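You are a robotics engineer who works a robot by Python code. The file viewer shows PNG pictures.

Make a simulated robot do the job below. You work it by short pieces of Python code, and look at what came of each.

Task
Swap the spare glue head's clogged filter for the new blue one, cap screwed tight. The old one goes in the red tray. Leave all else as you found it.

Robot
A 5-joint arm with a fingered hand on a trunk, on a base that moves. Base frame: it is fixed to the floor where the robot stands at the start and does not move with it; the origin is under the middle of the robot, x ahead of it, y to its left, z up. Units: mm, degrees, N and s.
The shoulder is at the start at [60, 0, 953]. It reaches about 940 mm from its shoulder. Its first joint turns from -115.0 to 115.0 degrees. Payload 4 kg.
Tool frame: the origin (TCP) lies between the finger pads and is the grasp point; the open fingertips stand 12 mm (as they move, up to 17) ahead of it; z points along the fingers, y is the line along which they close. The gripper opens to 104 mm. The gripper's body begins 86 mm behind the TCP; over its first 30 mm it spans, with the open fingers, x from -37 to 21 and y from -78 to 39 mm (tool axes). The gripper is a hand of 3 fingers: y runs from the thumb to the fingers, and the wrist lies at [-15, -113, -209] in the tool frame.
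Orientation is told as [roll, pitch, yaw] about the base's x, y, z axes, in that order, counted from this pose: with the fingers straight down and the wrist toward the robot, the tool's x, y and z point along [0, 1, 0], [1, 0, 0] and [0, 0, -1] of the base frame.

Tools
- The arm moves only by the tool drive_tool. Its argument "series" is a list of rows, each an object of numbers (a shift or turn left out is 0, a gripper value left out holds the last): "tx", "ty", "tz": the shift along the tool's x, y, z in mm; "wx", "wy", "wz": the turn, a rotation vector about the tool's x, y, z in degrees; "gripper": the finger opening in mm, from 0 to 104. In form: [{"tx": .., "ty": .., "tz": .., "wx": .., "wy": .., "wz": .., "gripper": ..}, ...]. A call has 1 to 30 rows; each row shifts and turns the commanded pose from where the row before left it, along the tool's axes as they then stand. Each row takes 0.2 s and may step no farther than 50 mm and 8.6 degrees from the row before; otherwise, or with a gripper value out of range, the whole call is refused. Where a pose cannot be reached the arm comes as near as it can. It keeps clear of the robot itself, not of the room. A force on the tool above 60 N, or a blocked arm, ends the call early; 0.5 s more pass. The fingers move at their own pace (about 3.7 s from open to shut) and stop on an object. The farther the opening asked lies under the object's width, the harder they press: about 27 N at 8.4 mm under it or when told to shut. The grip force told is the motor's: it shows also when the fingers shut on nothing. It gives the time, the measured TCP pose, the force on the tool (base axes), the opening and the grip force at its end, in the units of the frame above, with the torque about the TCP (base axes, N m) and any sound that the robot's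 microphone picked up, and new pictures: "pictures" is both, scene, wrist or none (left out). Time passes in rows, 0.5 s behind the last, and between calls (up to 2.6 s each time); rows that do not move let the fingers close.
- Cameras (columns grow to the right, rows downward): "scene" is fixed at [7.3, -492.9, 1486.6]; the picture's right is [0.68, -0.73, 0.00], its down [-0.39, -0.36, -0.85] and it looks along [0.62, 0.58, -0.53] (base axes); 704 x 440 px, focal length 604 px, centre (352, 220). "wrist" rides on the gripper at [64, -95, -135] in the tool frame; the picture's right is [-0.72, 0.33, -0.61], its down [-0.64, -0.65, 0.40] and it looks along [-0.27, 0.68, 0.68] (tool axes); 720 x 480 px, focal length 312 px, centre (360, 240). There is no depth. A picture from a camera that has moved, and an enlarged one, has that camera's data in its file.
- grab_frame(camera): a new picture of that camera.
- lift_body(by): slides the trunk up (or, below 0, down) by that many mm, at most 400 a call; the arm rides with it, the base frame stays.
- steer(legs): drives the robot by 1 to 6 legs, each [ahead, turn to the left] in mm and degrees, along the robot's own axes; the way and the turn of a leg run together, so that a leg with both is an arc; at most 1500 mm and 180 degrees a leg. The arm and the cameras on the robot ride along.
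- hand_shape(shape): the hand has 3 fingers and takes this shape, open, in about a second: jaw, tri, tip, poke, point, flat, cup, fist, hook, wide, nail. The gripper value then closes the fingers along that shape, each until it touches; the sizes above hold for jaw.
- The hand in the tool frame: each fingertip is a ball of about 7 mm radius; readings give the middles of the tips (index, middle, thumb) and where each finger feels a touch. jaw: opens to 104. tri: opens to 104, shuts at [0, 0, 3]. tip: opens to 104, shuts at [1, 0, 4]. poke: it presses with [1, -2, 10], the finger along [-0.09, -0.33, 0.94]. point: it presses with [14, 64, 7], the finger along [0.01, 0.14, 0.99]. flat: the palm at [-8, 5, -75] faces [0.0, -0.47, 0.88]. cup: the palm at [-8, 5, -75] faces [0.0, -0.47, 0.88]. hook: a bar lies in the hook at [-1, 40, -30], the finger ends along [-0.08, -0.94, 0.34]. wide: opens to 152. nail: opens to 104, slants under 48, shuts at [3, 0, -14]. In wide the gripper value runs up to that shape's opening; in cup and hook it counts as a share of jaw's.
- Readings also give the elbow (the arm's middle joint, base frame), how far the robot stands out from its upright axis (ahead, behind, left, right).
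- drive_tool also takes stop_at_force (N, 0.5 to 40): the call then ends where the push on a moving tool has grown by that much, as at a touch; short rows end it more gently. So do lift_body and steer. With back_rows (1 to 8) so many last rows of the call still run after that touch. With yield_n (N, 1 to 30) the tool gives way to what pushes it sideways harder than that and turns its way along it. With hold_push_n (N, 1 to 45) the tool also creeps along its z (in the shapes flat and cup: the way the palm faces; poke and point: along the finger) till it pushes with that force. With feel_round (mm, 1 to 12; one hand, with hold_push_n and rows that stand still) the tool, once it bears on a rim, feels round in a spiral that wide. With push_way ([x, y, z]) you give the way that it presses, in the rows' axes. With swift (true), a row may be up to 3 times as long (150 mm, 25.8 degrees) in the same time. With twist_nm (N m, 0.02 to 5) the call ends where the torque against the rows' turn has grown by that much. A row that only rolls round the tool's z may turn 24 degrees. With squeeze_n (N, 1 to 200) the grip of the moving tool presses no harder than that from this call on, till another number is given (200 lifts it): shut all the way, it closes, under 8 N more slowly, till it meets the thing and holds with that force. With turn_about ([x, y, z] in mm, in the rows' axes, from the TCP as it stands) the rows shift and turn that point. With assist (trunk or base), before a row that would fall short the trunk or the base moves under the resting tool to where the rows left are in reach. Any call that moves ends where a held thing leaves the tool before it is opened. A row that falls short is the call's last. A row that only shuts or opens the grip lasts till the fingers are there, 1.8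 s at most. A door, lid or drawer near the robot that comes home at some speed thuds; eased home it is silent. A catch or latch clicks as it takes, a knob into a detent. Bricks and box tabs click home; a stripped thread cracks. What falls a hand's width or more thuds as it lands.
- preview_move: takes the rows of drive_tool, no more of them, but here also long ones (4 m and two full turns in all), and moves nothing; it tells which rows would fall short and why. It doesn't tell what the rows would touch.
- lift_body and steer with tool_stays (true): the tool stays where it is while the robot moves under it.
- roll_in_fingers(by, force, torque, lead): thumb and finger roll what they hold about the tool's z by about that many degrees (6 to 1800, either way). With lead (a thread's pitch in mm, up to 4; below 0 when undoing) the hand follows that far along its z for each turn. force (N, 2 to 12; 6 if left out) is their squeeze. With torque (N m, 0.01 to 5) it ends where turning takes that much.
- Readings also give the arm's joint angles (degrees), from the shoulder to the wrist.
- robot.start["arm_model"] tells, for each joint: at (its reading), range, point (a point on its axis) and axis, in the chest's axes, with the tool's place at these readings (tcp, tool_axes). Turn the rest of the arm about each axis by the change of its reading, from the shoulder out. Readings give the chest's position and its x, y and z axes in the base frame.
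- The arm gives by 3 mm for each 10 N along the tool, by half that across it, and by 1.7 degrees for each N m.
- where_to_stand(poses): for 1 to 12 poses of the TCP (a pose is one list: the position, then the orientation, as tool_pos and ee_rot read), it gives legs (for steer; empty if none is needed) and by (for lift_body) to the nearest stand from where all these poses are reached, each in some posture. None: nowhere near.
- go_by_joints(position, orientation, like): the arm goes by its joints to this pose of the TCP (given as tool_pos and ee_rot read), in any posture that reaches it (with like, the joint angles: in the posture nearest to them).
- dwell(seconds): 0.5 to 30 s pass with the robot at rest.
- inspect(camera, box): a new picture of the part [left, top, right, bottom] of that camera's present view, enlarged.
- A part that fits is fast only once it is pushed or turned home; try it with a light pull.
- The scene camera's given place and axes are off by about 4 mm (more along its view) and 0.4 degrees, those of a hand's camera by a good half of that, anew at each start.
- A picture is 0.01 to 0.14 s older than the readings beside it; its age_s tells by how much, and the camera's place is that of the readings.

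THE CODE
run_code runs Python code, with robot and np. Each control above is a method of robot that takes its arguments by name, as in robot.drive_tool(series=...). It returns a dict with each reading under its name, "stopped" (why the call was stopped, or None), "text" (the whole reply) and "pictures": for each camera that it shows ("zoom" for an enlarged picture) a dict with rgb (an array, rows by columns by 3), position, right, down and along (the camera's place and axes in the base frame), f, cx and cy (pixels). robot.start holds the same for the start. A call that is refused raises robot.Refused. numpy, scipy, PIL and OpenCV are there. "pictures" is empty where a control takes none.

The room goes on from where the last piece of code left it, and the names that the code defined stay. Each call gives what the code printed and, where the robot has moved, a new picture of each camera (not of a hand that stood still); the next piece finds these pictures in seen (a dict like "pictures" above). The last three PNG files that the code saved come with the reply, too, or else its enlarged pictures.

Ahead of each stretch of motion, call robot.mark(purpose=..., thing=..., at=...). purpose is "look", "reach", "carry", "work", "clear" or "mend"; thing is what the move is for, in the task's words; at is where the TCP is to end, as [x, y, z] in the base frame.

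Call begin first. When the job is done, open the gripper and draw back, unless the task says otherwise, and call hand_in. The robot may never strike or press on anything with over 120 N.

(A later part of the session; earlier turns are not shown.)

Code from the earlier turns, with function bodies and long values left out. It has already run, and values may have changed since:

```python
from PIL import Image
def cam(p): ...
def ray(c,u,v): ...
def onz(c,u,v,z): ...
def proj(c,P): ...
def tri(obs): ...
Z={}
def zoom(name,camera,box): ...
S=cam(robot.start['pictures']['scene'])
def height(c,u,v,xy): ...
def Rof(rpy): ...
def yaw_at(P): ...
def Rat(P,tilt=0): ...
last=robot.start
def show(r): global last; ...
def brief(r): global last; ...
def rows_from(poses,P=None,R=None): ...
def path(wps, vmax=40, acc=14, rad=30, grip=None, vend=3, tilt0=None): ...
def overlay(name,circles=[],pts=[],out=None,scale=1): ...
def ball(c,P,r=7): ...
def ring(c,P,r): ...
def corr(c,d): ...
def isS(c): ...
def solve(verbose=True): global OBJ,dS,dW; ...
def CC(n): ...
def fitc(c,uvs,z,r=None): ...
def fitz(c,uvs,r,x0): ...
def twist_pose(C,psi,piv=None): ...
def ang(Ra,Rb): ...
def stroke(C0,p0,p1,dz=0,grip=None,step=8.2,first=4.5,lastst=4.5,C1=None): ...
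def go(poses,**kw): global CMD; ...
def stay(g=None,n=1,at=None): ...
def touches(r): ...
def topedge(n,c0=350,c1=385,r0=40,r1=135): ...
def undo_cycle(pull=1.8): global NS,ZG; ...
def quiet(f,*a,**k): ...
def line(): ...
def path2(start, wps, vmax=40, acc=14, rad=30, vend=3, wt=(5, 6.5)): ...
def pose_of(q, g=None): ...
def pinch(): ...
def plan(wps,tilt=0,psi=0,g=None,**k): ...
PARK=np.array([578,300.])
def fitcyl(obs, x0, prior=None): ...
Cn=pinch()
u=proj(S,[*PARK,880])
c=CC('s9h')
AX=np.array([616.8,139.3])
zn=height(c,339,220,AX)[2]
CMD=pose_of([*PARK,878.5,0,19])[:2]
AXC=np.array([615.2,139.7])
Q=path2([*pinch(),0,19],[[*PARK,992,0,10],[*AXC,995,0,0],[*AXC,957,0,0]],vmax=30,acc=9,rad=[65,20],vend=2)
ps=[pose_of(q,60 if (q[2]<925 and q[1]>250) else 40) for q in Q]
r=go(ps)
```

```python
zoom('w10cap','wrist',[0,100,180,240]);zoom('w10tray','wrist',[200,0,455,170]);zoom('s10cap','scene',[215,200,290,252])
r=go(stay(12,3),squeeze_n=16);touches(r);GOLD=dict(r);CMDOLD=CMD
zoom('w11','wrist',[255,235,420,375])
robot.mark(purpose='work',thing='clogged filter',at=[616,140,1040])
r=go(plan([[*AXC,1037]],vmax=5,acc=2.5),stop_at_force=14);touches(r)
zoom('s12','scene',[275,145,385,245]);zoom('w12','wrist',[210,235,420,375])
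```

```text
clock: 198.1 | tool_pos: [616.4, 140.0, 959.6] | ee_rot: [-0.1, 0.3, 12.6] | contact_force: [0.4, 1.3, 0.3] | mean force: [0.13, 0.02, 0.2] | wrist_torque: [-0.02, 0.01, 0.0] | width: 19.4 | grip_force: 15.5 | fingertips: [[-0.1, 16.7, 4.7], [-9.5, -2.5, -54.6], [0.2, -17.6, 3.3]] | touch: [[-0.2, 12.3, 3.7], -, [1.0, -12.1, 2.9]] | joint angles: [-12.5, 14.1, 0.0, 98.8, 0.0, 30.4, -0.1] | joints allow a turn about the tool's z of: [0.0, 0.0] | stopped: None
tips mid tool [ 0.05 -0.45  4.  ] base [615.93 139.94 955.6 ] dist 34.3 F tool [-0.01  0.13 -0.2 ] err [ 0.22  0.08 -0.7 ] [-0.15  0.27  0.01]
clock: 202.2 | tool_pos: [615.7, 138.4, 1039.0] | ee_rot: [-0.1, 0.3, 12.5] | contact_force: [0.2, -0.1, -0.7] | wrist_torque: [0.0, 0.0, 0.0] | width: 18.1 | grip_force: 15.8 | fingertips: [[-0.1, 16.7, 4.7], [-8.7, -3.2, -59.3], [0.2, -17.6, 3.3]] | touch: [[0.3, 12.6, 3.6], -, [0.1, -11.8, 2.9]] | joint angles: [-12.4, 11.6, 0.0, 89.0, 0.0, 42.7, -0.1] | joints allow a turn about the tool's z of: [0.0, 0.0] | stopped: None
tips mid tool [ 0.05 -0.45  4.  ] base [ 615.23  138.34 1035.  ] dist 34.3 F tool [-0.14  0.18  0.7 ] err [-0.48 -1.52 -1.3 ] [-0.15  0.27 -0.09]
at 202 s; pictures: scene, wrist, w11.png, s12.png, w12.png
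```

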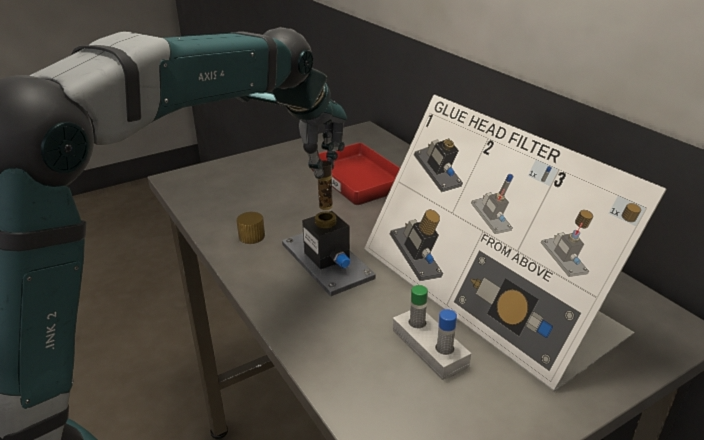

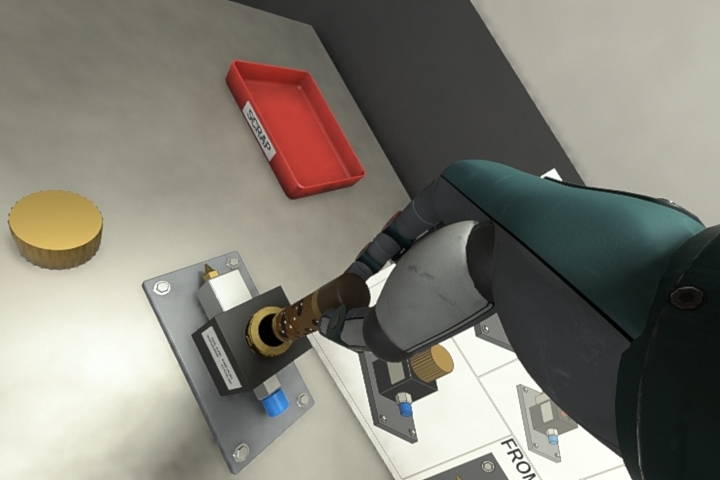

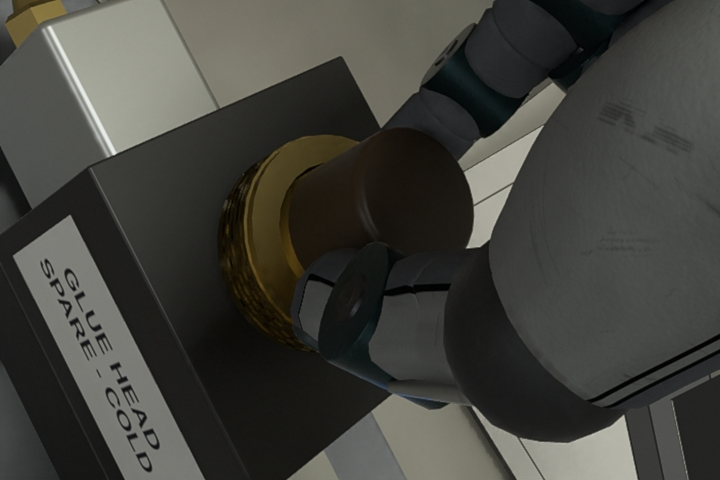

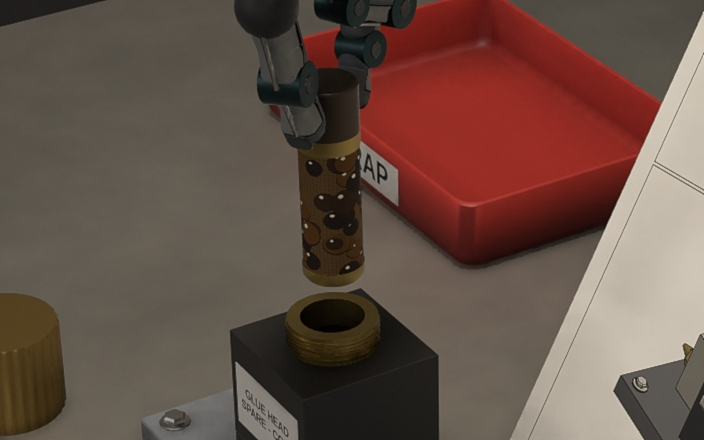

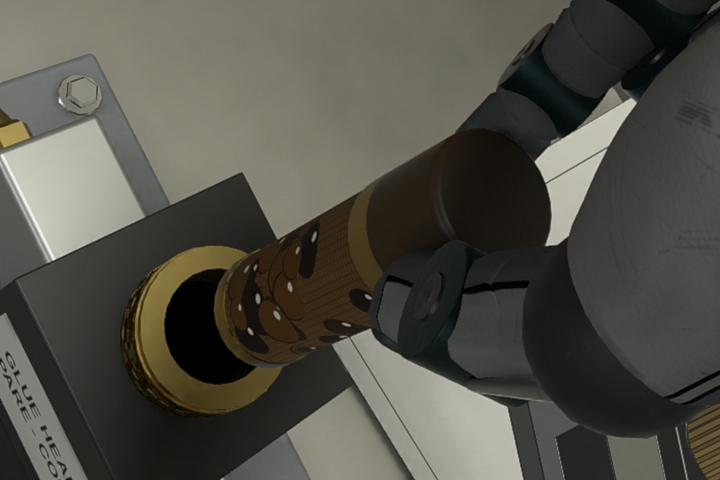

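```python
G12=dict(last);W12=cam(seen['wrist']);Z['W12']=W12
zoom('w12cap','wrist',[0,170,150,290]);zoom('w12tray','wrist',[190,45,430,205])
print('bottom',height(CC('s12'),334,269,AX),'top',height(CC('s12'),328,83,AX))
print('bore w12',fitc(CC('w12'),[(164,325),(171,294),(190,275),(215,268),(170,353),(190,376),(215,384),(240,379)],943.5))
print('neck w12',fitc(CC('w12'),[(140,325),(149,287),(175,257),(212,246),(150,366),(180,400),(218,412),(255,401),(278,377)],943.5))
print('bottom w12',fitz(CC('w12'),[(214,305),(220,278),(235,261),(222,338),(240,358),(265,367)],11.8,[616,139,963]))
print([onz(CC('tray'),*uv,885.5) for uv in [(330,335),(58,125),(353,44),(560,264),(590,195)]])
print([onz(CC('W12'),*uv,885.5) for uv in [(299,187),(233,60),(308,69),(365,174)]])
```

```text
bottom [617.53 138.59 965.68] top [ 617.53  138.59 1045.01]
bore w12 (array([617.48, 139.8 ,  12.77]), np.float64(0.09297991038004656))
neck w12 (array([617.52, 139.49,  18.13]), np.float64(0.1777514345043332))
bottom w12 (array([615.11, 139.39, 970.4 ]), np.float64(0.05765960590496123))
[array([792.75, 230.18, 885.5 ]), array([843.68, 418.87, 885.5 ]), array([974.83, 384.75, 885.5 ]), array([886.18, 204.52, 885.5 ]), array([935.39, 230.62, 885.5 ])]
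[array([791.77, 233.36, 885.5 ]), array([847.06, 420.04, 885.5 ]), array([979.61, 389.4 , 885.5 ]), array([922.  , 197.28, 885.5 ])]
at 202 s; pictures: w12cap.png, w12tray.png
```

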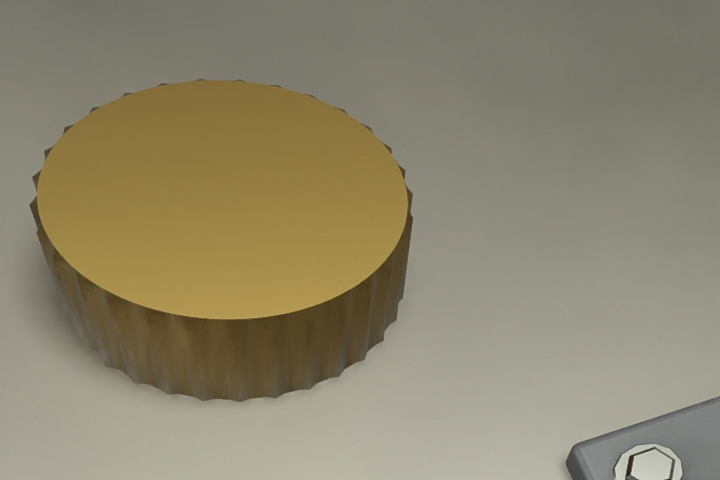

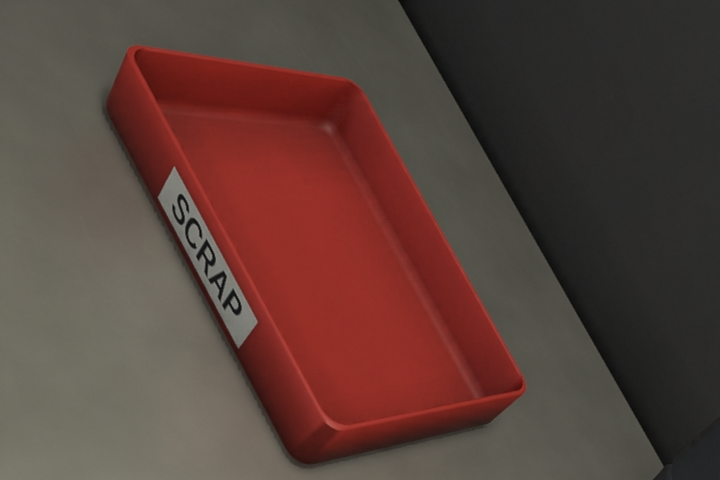

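```python
robot.mark(purpose='carry',thing='clogged filter to the red tray',at=[876,290,922])
ps=plan([[872,288,992,33],[877,291,927,35]],vmax=34,acc=11,rad=55)
pv=robot.preview_move(series=rows_from(ps+[pose_of(np.array([877,291,912,35,0.]))],*CMD))['text'];print(len(ps),pv)
if pv.startswith('every'):
    r=go(ps);touches(r)
    ps=[pose_of(np.array([877,291,z,35,0.])) for z in np.arange(925,912,-1.5)]
    r=go(ps,stop_at_force=1.8);touches(r)
zoom('s13','scene',[280,110,430,230])
```

```text
16 every row is in reach
fingertips at the last pose, as now bent (base frame): [[890.0, 294.0, 920.0], [844.0, 269.0, 961.0], [864.0, 285.0, 902.0]]
clock: 205.7 | tool_pos: [875.5, 288.1, 927.5] | ee_rot: [0.0, -34.7, 18.5] | contact_force: [-0.1, 0.6, -0.9] | wrist_torque: [-0.02, 0.02, 0.02] | width: 18.1 | grip_force: 16.0 | fingertips: [[-0.1, 16.7, 4.7], [-8.7, -3.2, -59.3], [0.2, -17.6, 3.3]] | touch: [[-1.1, 12.2, 4.5], -, [-0.1, -11.7, 3.1]] | joint angles: [-18.5, 56.6, 0.0, 51.2, 0.0, 0.7, 0.0] | joints allow a turn about the tool's z of: [0.0, 0.0] | stopped: None
tips mid tool [ 0.05 -0.45  4.  ] base [877.29 288.75 923.96] dist 34.3 F tool [ 0.6  -0.43  0.79] err [-0.48 -2.56 -2.78] [-0.1   0.28 -0.09]
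clock: 207.6 | tool_pos: [875.4, 289.7, 920.8] | ee_rot: [0.0, -34.7, 18.5] | contact_force: [0.5, -0.8, 0.8] | wrist_torque: [-0.02, -0.02, 0.01] | width: 18.1 | grip_force: 15.9 | fingertips: [[-0.1, 16.7, 4.7], [-8.7, -3.2, -59.3], [0.2, -17.6, 3.3]] | touch: [[0.0, 12.2, 4.1], -, [0.0, -11.6, 2.6]] | joint angles: [-18.5, 57.0, 0.0, 51.5, 0.0, -0.2, 0.0] | joints allow a turn about the tool's z of: [0.0, 0.0] | stopped in row 7: the force on the tool changed by as much as was asked; the commanded pose now lies on the row's line, as far along as the tool got | stopped: stopped in row 7: the force on the tool changed by as much as was asked; the commanded pose now lies on the row's line, as far along as the tool got
CMD reset to measured
tips mid tool [ 0.05 -0.45  4.  ] base [877.19 290.35 917.26] dist 34.3 F tool [-0.92  0.64 -0.53] err [0. 0. 0.] [0. 0. 0.]
at 208 s; pictures: scene, wrist, s13.png
```

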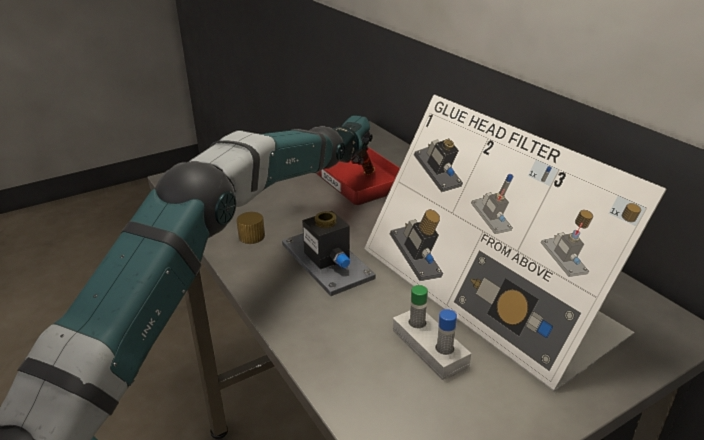

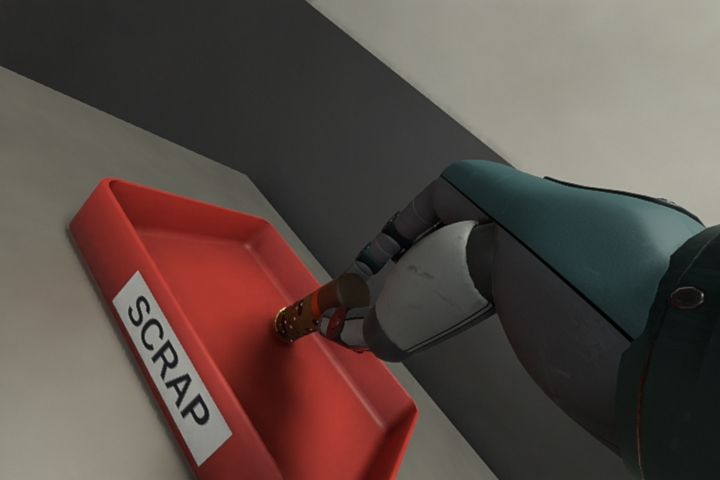

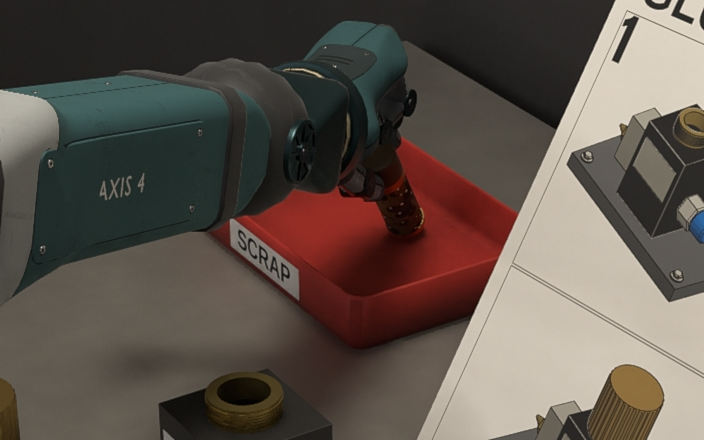

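```python
T=852.4;K=CC('rack')
a=onz(K,386,429,T);zr=height(K,389,376,a)[2];B=onz(K,394,297,zr);print(zr,B,height(K,408,155,B))
BL=height(K,408,155,B)
CMD=pose_of(np.array([877,291,918.5,35,0.]))[:2]
robot.mark(purpose='clear',thing='clogged filter',at=[850,281,935])
quiet(go,stay(66,1))
robot.mark(purpose='reach',thing='new blue filter',at=[float(BL[0]),float(BL[1]),965])
Q=path2([*pinch(),35,0],[[858,284,926,35],[790,255,1000,22],[650,160,1005,0],[BL[0],BL[1],995,0],[BL[0],BL[1],962,0]],vmax=38,acc=8,rad=[10,40,80,22],vend=3)
ps=[pose_of(q,66 if q[0]>780 else 42) for q in Q]
pv=robot.preview_move(series=rows_from(ps,*CMD))['text'];print(len(ps),pv)
if pv.startswith('every'):
    r=go(ps);touches(r)
zoom('s14t','scene',[300,135,420,210]);zoom('s14','scene',[390,255,500,365]);zoom('w14','wrist',[180,220,420,400])
```

```text
876.3761125331682 [ 556.74 -157.02  876.38] [ 556.62 -156.82  938.46]
24 every row is in reach
fingertips at the last pose, as now bent (base frame): [[595.0, -172.0, 962.0], [550.0, -166.0, 1014.0], [517.0, -145.0, 963.0]]
clock: 214.2 | tool_pos: [557.1, -159.0, 966.8] | ee_rot: [-0.1, 0.5, -19.4] | contact_force: [0.1, 0.0, 0.6] | wrist_torque: [0.01, -0.02, -0.01] | width: 41.1 | grip_force: 0.1 | fingertips: [[0.3, 28.3, 4.4], [-9.2, -3.8, -46.7], [0.3, -29.2, 4.1]] | joint angles: [19.3, 5.6, 0.0, 108.5, 0.0, 29.3, 0.1] | joints allow a turn about the tool's z of: [0.0, 0.0] | stopped: None
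tips mid tool [ 0.3  -0.45  4.25] base [ 556.74 -158.56  962.55] dist 57.5 F tool [ 0.03  0.09 -0.6 ] err [-0.46 -1.85  1.5 ] [ 0.08  0.5  -0.2 ]
at 214 s; pictures: scene, wrist, s14t.png, s14.png, w14.png
```

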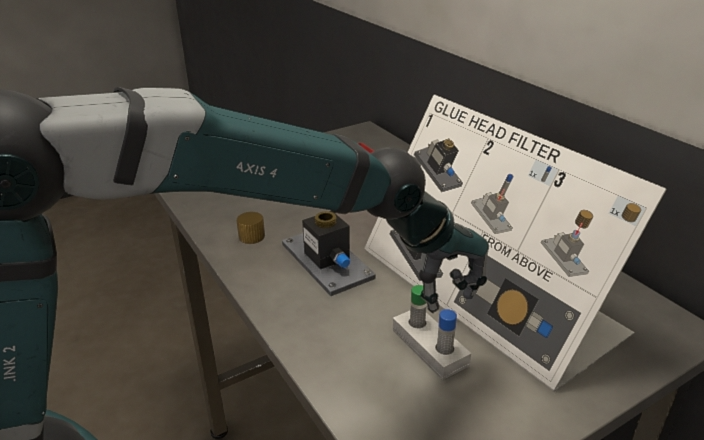

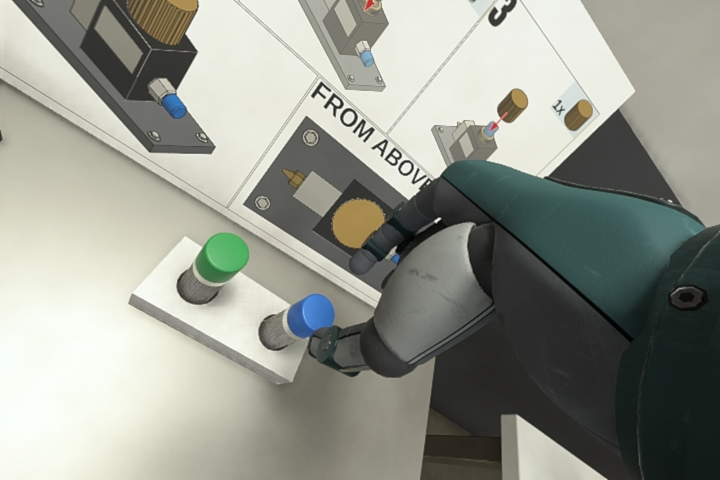

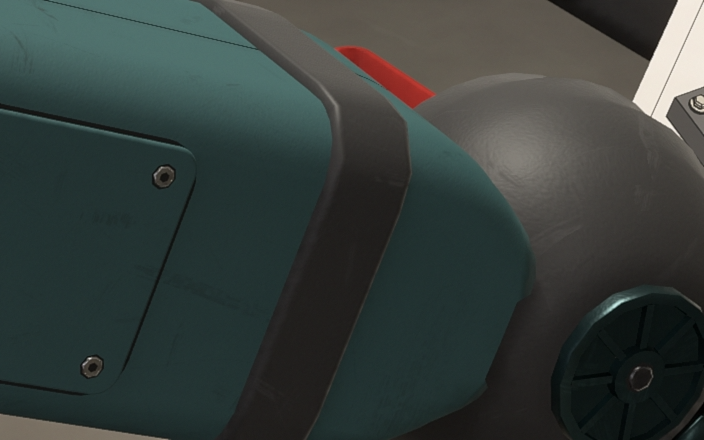

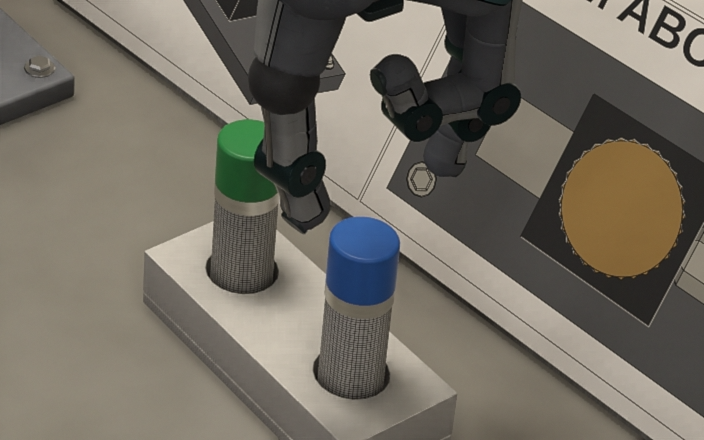

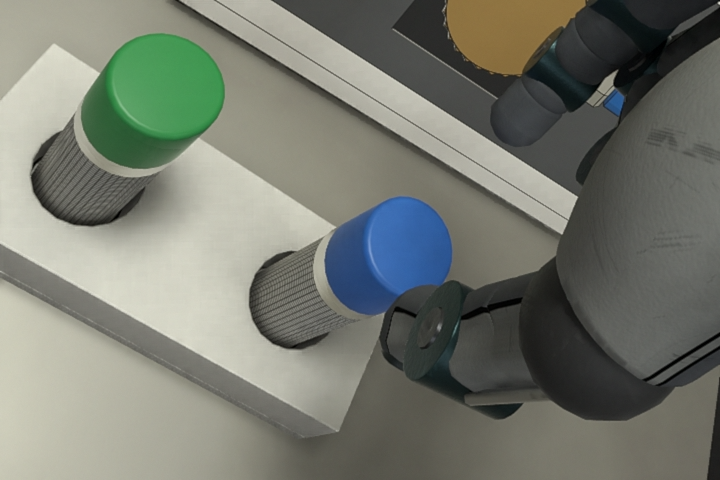

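```python
print(tri([(CC('s14'),364,239),(CC('w14'),409.5,244)]), 'old',tri([(CC('s9h'),336.5,141),(CC('w10'),416,199)]))
oldtop=[(400,128),(440,143),(465,178),(473,212),(462,250),(359,190),(372,232),(402,263)]
bltop=[(404,196),(432,207),(448,229),(452,248),(447,272),(367,240),(375,268),(392,287),(372,215)]
print('old',fitc(CC('w10'),oldtop,965.7))
for z in (936,937,938): print(z,fitc(CC('w14'),bltop,z-0.6),fitc(CC('w14'),[(325,262),(329,240),(333,290),(350,308),(368,315)],z-20,12),fitc(CC('w14'),[(249,297),(257,268),(280,252),(258,328),(290,348),(318,342)],z-62))
P=np.array(last['tool_pos']);R=Rof(last['ee_rot'])
overlay('s14',[ball(CC('s14'),P+R@np.array(f)) for f in last['fingertips']])
```

```text
(array([ 555.83, -156.74,  938.54]), [0.22223270093791278, 0.22223270093803033]) old (array([616.85, 139.33, 966.48]), [0.22937199746319542, 0.22937199746330914])
old (array([618.29, 139.03,  11.43]), np.float64(0.10970321018743671))
936 (array([ 557.1 , -158.6 ,   11.48]), np.float64(0.09509797986087247)) (array([ 556.51, -158.44]), np.float64(0.14923653318994579)) (array([ 556.57, -158.13,   13.8 ]), np.float64(0.15203663281573038))
937 (array([ 556.69, -158.06,   11.41]), np.float64(0.09452606151343548)) (array([ 556.2 , -158.01]), np.float64(0.13413460657630907)) (array([ 556.27, -157.74,   13.74]), np.float64(0.15136886517336084))
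938 (array([ 556.28, -157.52,   11.34]), np.float64(0.09395414316604567)) (array([ 555.89, -157.59]), np.float64(0.1192065935841163)) (array([ 555.97, -157.34,   13.68]), np.float64(0.150701097531027))
at 214 s; pictures: s14.png
```

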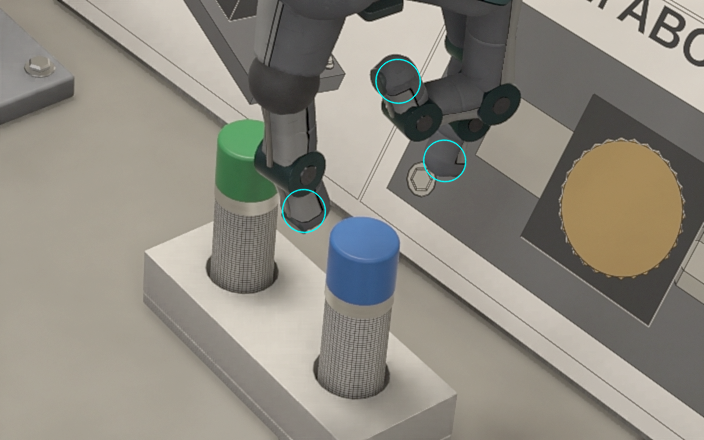

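```python
BP=np.array([554.8,-155.4])
robot.mark(purpose='reach',thing='new blue filter',at=[555.6,-156,931.5])
r=go(plan([[*BP,945],[*BP,928.3]],vmax=10,acc=5,rad=8,vend=2));touches(r)
zoom('w15','wrist',[255,235,420,375])
Image.fromarray(((Z['w15']['rgb'].astype(int)+np.clip(Z['w10']['rgb'].astype(int)*2,0,255))//2).astype(np.uint8)).save('cmp.png')
```

```text
clock: 215.8 | tool_pos: [556.4, -158.0, 931.5] | ee_rot: [0.0, 0.5, -19.4] | contact_force: [0.6, 0.2, -0.4] | wrist_torque: [0.01, -0.01, 0.02] | width: 41.1 | grip_force: 0.2 | fingertips: [[0.3, 28.3, 4.4], [-9.2, -3.8, -46.7], [0.3, -29.2, 4.1]] | joint angles: [19.3, 7.4, 0.0, 112.1, 0.0, 23.8, 0.1] | joints allow a turn about the tool's z of: [0.0, 0.0] | stopped: None
tips mid tool [ 0.3  -0.45  4.25] base [ 556.04 -157.56  927.25] dist 57.5 F tool [0.39 0.5  0.4 ] err [ 0.65 -2.27 -0.1 ] [ 0.18  0.47 -0.28]
at 216 s; pictures: scene, wrist, w15.png, cmp.png
```

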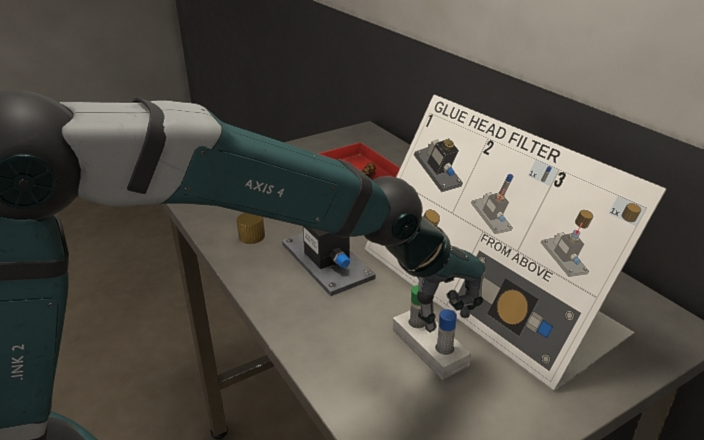

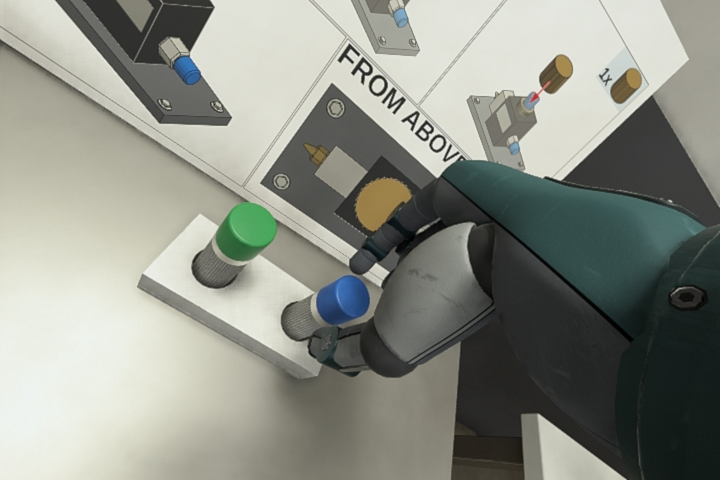

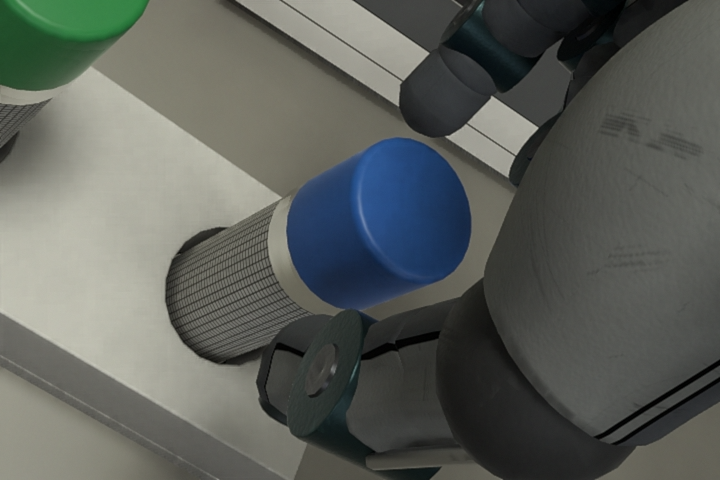

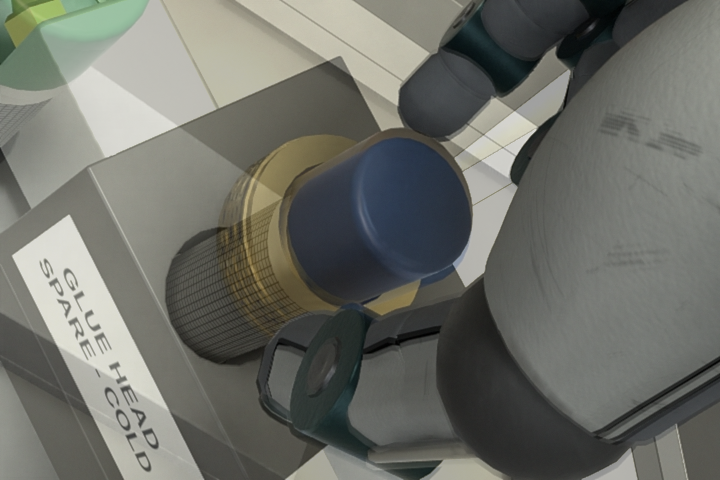

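```python
BP2=BP+(CMD[1]@np.array([-0.2,-1.5,0]))[:2]
p=pose_of([*BP2,928.3,0,0],33)
r=go([p]+stay(12,3,p),squeeze_n=16);touches(r)
zoom('w16','wrist',[255,235,420,375])
if r['grip_force']>10 and 31<np.linalg.norm(np.subtract(r['fingertips'][0],r['fingertips'][2]))<37:
    robot.mark(purpose='carry',thing='new blue filter',at=[616.4,140,960])
    Q=list(path2([*pinch(),0,0],[[*BP2,1042],[*AXC,1046],[*AXC,1022]],vmax=30,acc=5,rad=[40,14],vend=2))
    ps=[pose_of(q) for q in Q]
    pv=robot.preview_move(series=rows_from(ps,*CMD))['text'];print(len(ps),pv);print(np.array(Q)[:9,:3])
    if pv.startswith('every'):
        r=go(ps);touches(r)
    zoom('s17','scene',[285,160,373,240]);zoom('w17','wrist',[210,235,420,375])
```

```text
clock: 217.7 | tool_pos: [554.7, -155.6, 931.7] | ee_rot: [0.0, 0.5, -19.4] | contact_force: [-0.2, 0.0, 0.0] | mean force: [-0.16, -0.09, 0.02] | wrist_torque: [-0.01, -0.02, -0.02] | width: 18.5 | grip_force: 15.7 | fingertips: [[-0.2, 15.5, 3.7], [-8.2, -3.0, -55.8], [0.2, -18.4, 2.9]] | touch: [[0.8, 11.2, 4.1], -, [0.2, -12.9, 3.1]] | joint angles: [19.3, 7.2, 0.0, 112.4, 0.0, 23.7, 0.1] | joints allow a turn about the tool's z of: [0.0, 0.0] | stopped: None
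tips mid tool [ 0.   -1.45  3.3 ] base [ 553.31 -155.11  928.41] dist 33.9 F tool [-0.14 -0.12 -0.02] err [ 0.44 -0.18  0.1 ] [ 0.18  0.47 -0.26]
21 every row is in reach
fingertips at the last pose, as now bent (base frame): [[631.0, 142.0, 1022.0], [615.0, 130.0, 1082.0], [599.0, 135.0, 1023.0]]
[[ 553.32 -155.1   931.21]
 [ 553.32 -155.1   938.99]
 [ 553.32 -155.1   951.62]
 [ 553.32 -155.1   969.11]
 [ 553.32 -155.1   991.45]
 [ 553.76 -152.98 1018.46]
 [ 557.64 -134.52 1039.25]
 [ 563.55 -106.37 1042.66]
 [ 569.53  -77.85 1043.05]]
clock: 222.2 | tool_pos: [616.4, 138.0, 1026.3] | ee_rot: [-0.1, 0.4, 12.6] | contact_force: [0.3, -0.7, -0.2] | wrist_torque: [0.02, 0.01, -0.02] | width: 18.5 | grip_force: 15.5 | fingertips: [[-0.2, 15.5, 3.7], [-8.3, -2.3, -57.9], [0.2, -18.4, 2.9]] | touch: [[1.4, 10.5, 4.2], -, [0.2, -13.5, 2.4]] | joint angles: [-12.5, 11.9, 0.0, 90.6, 0.0, 40.8, -0.1] | joints allow a turn about the tool's z of: [0.0, 0.0] | stopped: None
tips mid tool [ 0.   -1.45  3.3 ] base [ 614.96  137.67 1023.01] dist 33.9 F tool [-0.75  0.14  0.2 ] err [ 0.22 -1.92  1.  ] [-0.17  0.37  0.01]
at 222 s; pictures: scene, wrist, w16.png, s17.png, w17.png
```

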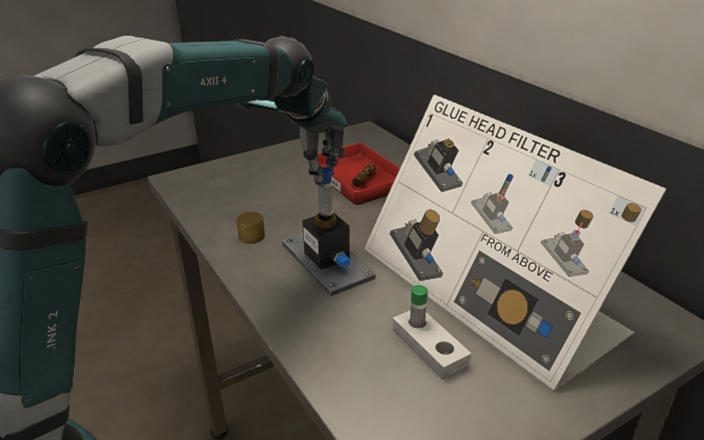

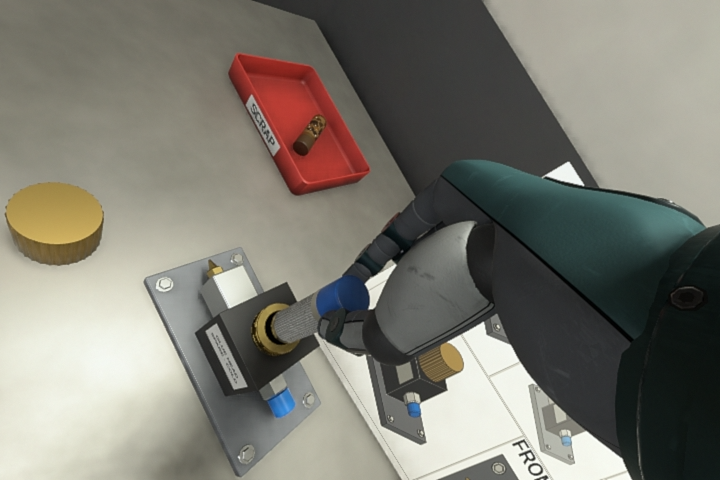

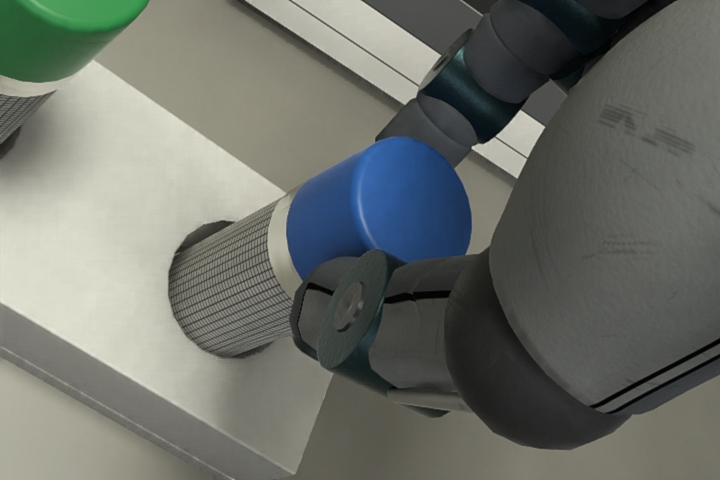

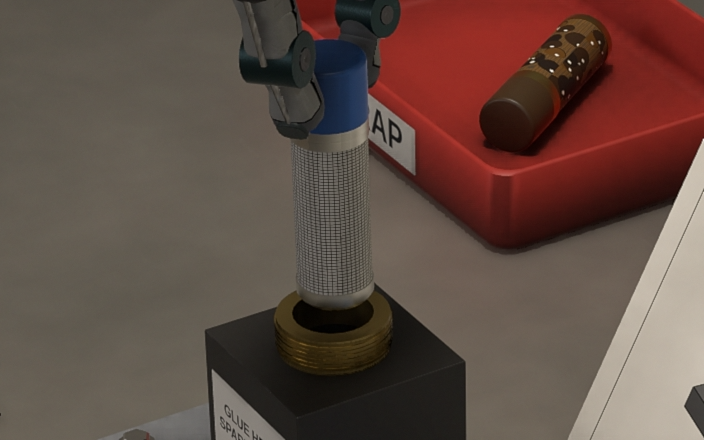

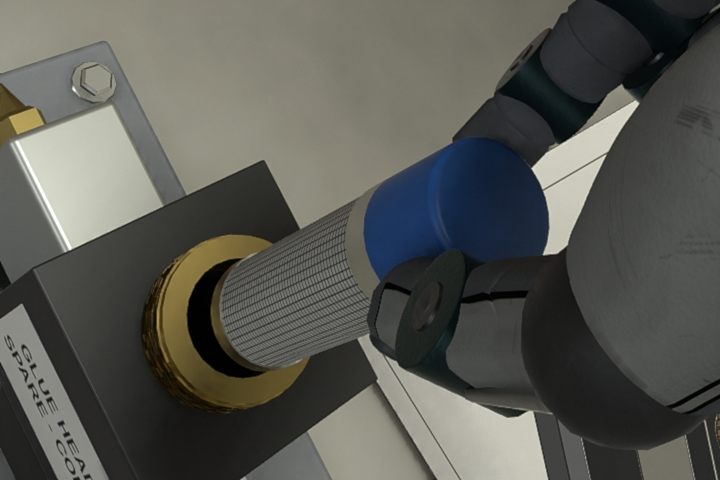

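```python
IN=np.array([616.2,140.7])
robot.mark(purpose='work',thing='new blue filter',at=[617.4,140,959.5])
zs=[1020,1017,1014.5,1012,1009.5,1007,1003]+list(np.arange(998,966,-5))+[964,961,959,957.5,956,954.5,953]
ps=[pose_of([*(IN if i>0 else (IN+AXC)/2),z,0,0]) for i,z in enumerate(zs)]
r=go(ps,stop_at_force=6);touches(r)
zoom('s18','scene',[295,185,360,250]);zoom('w18','wrist',[255,235,420,375])
```

```text
clock: 226.9 | tool_pos: [615.8, 140.5, 959.0] | ee_rot: [0.0, 0.1, 12.6] | contact_force: [0.3, -0.1, 2.8] | wrist_torque: [-0.01, 0.0, 0.0] | width: 18.4 | grip_force: 16.1 | fingertips: [[-0.2, 15.5, 3.7], [-8.6, -2.1, -58.1], [0.2, -18.4, 2.9]] | touch: [[1.6, 10.5, 4.3], -, [0.3, -12.6, 1.6]] | joint angles: [-12.6, 14.3, 0.0, 98.6, 0.0, 30.2, 0.0] | joints allow a turn about the tool's z of: [0.0, 0.0] | stopped: None
tips mid tool [ 0.   -1.45  3.3 ] base [614.38 140.18 955.7 ] dist 33.9 F tool [-0.16  0.27 -2.8 ] err [-1.38 -0.42  2.7 ] [-0.01  0.1  -0.06]
at 227 s; pictures: scene, wrist, s18.png, w18.png
```

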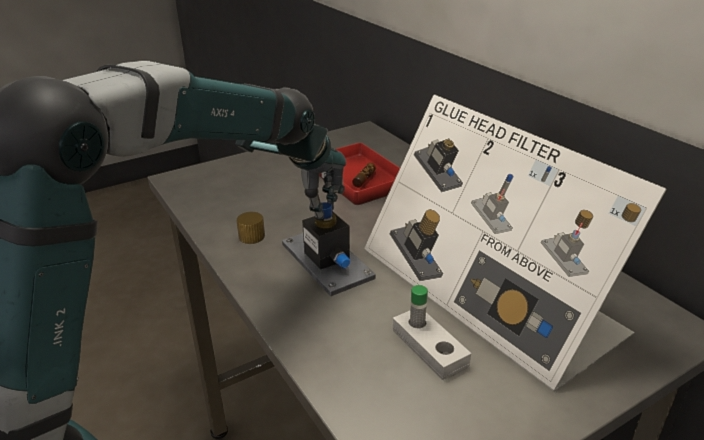

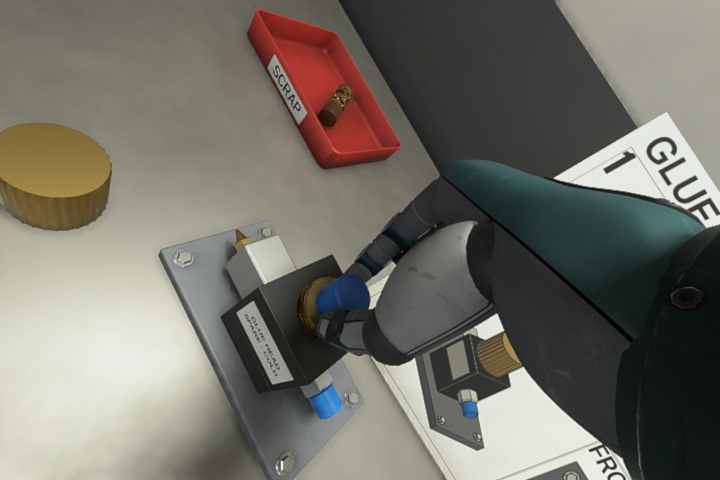

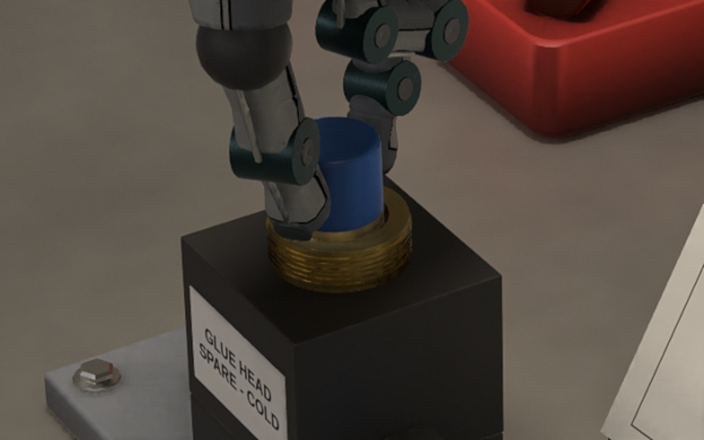

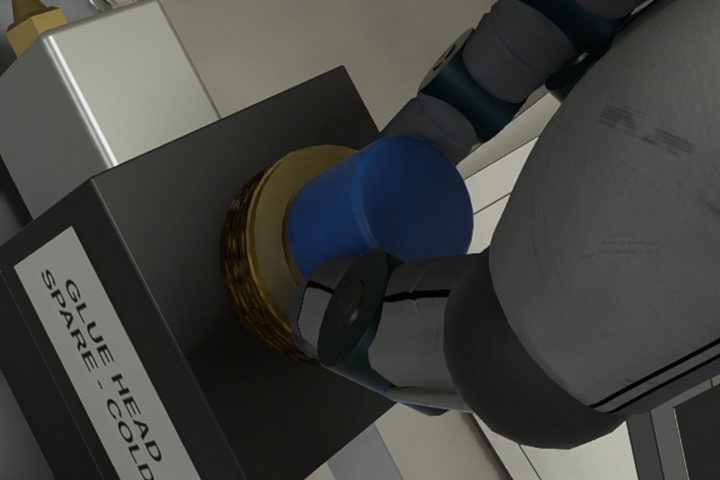

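```python
capuv=[(37,200),(55,143),(120,96),(220,80),(320,101),(385,150),(408,205),(380,268),(310,308),(220,319),(130,302),(60,256)]
print(fitc(CC('w12cap'),capuv,893.6),fitz(CC('w12cap'),capuv,23.85,[578,300,893]))
c1=fitc(CC('w12cap'),capuv,893.6)[0][:2]
print('scene',onz(CC('spark'),352,210,893.6))
```

```text
(array([576.69, 301.15,  24.01]), np.float64(0.16550683985004402)) (array([576.24, 300.32, 895.5 ]), np.float64(0.1643860044841328))
scene [576.02 299.39 893.6 ]
at 227 s; pictures: none, as the robot has not moved
```

```python
CP=np.array([575.0,301.3])
robot.mark(purpose='clear',thing='new blue filter',at=[617,141,995])
quiet(go,[pose_of([*IN,955.5,0,0],28)]+[pose_of([*IN,955.5,0,0],36)])
robot.mark(purpose='reach',thing='glue head cap',at=[576,301,886])
Q=path2([*pinch(),0,0],[[*IN,998],[*CP,985],[*CP,882.8]],vmax=28,acc=8,rad=[20,60],vend=2)
ps=[pose_of(q,64) for q in Q]
pv=robot.preview_move(series=rows_from(ps,*CMD))['text'];print(len(ps),pv)
r=go(ps);touches(r)
zoom('s19h','scene',[295,185,360,250]);zoom('s19','scene',[206,180,294,260]);zoom('w19','wrist',[240,220,420,400])
```

```text
15 every row is in reach
fingertips at the last pose, as now bent (base frame): [[597.0, 312.0, 883.0], [577.0, 291.0, 935.0], [553.0, 288.0, 884.0]]
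clock: 231.6 | tool_pos: [576.8, 299.9, 886.1] | ee_rot: [0.0, 0.3, 28.8] | contact_force: [0.1, 0.2, -0.2] | wrist_torque: [-0.05, 0.02, 0.01] | width: 62.7 | grip_force: 0.0 | fingertips: [[0.7, 39.1, 4.2], [-9.4, -2.8, -46.6], [-0.4, -39.8, 3.2]] | joint angles: [-28.7, 22.4, 0.0, 99.6, 0.0, 21.3, -0.1] | joints allow a turn about the tool's z of: [0.0, 0.0] | stopped: None
tips mid tool [ 0.15 -0.35  3.7 ] base [576.4  299.85 882.4 ] dist 78.9 F tool [0.13 0.19 0.2 ] err [ 0.92 -1.88  0.  ] [-0.14  0.27 -0.05]
at 232 s; pictures: scene, wrist, s19h.png, s19.png, w19.png
```

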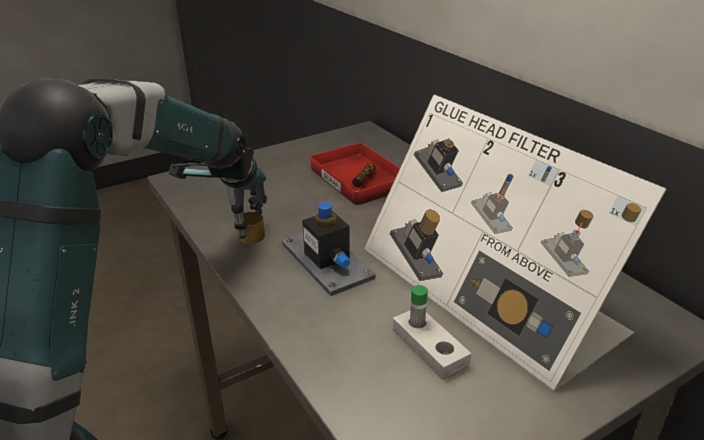

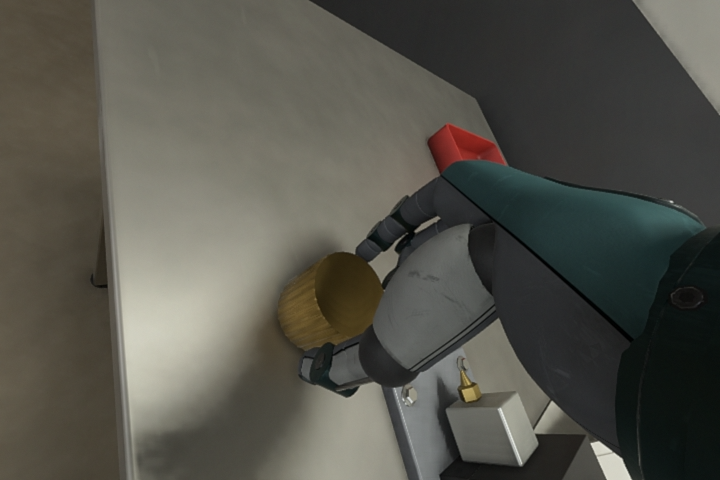

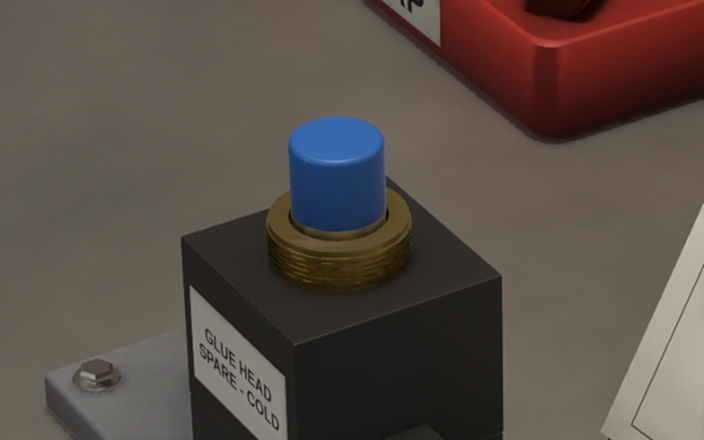

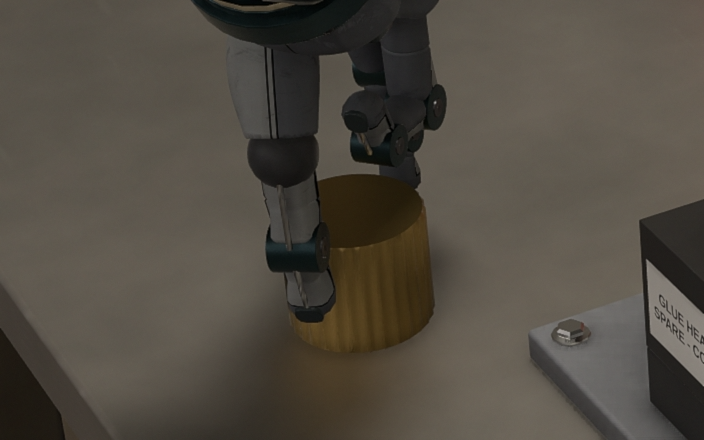

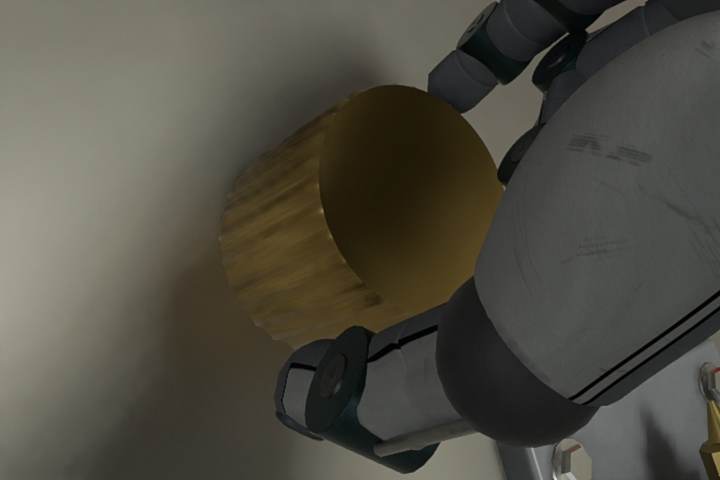

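```python
P=np.array(last['tool_pos']);R=Rof(last['ee_rot'])
uv19=[(319,180),(325,133),(348,99),(388,85),(430,94),(468,122),(495,165),(330,235),(360,280)]
x,e=fitz(CC('w19'),uv19,23.8,[576,300,893]);print(x,e,R.T@(x-P));x,e=fitc(CC('w19'),uv19,893.6);print(x,e,R.T@(np.r_[x[:2],893.6]-P))
uv4=[(335,168),(341,125),(363,92),(403,79),(448,89),(485,118),(510,158),(347,232),(380,278)]
P4=np.array([617.4,138.7,962.5]);R4=Rof([0.1,-0.2,12.3]);x,e=fitc(CC('w4'),uv4,974.9);print(x,e,R4.T@(np.r_[x[:2],974.9]-P4))
Image.fromarray(np.hstack([Z[n]['rgb'][100:270,260:420] for n in('s9h','s18','s19h')])).resize((1200,425)).save('cmp.png')
```

```text
[576.2  301.08 893.82] 0.14779483661427986 [ 1.33  0.   -7.72]
[576.39 301.07  23.84] 0.1480459403836416 [ 1.22  0.17 -7.5 ]
[616.86 139.38  23.72] 0.18174677850884036 [  0.8   -0.34 -12.4 ]
at 232 s; pictures: cmp.png
```

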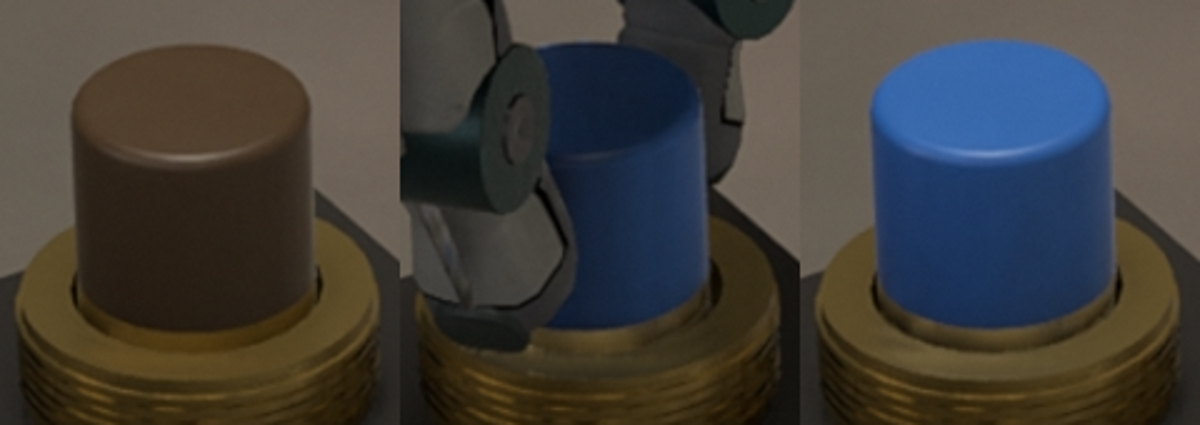

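```python
CP2=CP+(CMD[1]@np.array([1.2,-0.7,0]))[:2]
p=pose_of([*CP2,882.3,0,0],55)
r=go([p]+stay(35,3,p),squeeze_n=18);touches(r)
zoom('w20','wrist',[240,220,420,400]);G20=dict(r)
if r['grip_force']>12:
    robot.mark(purpose='carry',thing='glue head cap',at=[616.5,139.5,973])
    HX=np.array([615.5,140.2])
    ps=plan([[*CP2,1018],[*HX,1020],[*HX,1003]],vmax=26,acc=6,rad=[70,12],vend=2)
    pv=robot.preview_move(series=rows_from(ps,*CMD))['text'];print(len(ps),pv)
    r=go(ps);touches(r)
    zoom('s21','scene',[285,165,373,245]);zoom('w21','wrist',[240,220,420,400])
```

```text
clock: 233.4 | tool_pos: [575.2, 300.7, 885.4] | ee_rot: [0.0, 0.4, 28.8] | contact_force: [0.2, 0.0, -0.6] | mean force: [0.19, 0.46, 0.0] | wrist_torque: [-0.02, 0.08, 0.01] | width: 42.5 | grip_force: 18.1 | fingertips: [[-1.0, 27.7, 2.9], [-8.7, -4.1, -54.9], [0.1, -29.1, 3.4]] | touch: [[-0.3, 23.7, 3.2], -, [-1.1, -24.8, 2.9]] | joint angles: [-28.8, 22.4, 0.0, 99.7, 0.0, 21.3, 0.1] | joints allow a turn about the tool's z of: [0.0, 0.0] | stopped: None
tips mid tool [-0.45 -0.7   3.15] base [574.78 299.96 882.25] dist 56.8 F tool [ 0.31  0.39 -0.  ] err [ 0.52 -1.8  -0.2 ] [-0.18  0.36 -0.17]
16 every row is in reach
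fingertips at the last pose, as now bent (base frame): [[644.0, 144.0, 1004.0], [615.0, 129.0, 1063.0], [587.0, 133.0, 1004.0]]
clock: 237.1 | tool_pos: [616.0, 138.6, 1007.6] | ee_rot: [0.0, 0.3, 12.6] | contact_force: [0.6, 0.2, -3.4] | wrist_torque: [0.0, -0.03, 0.0] | width: 40.3 | grip_force: 17.1 | fingertips: [[0.2, 27.7, 3.4], [-9.2, -2.2, -57.7], [0.1, -29.1, 3.4]] | touch: [[1.3, 23.7, 3.5], -, [-0.7, -25.4, 3.8]] | joint angles: [-12.5, 12.3, 0.0, 93.2, 0.0, 37.8, 0.0] | joints allow a turn about the tool's z of: [0.0, 0.0] | stopped: None
tips mid tool [ 0.15 -0.7   3.4 ] base [ 615.27  138.59 1004.2 ] dist 56.8 F tool [0.06 0.65 3.4 ] err [-0.48 -1.82  1.3 ] [-0.06  0.3  -0.03]
at 237 s; pictures: scene, wrist, w20.png, s21.png, w21.png
```

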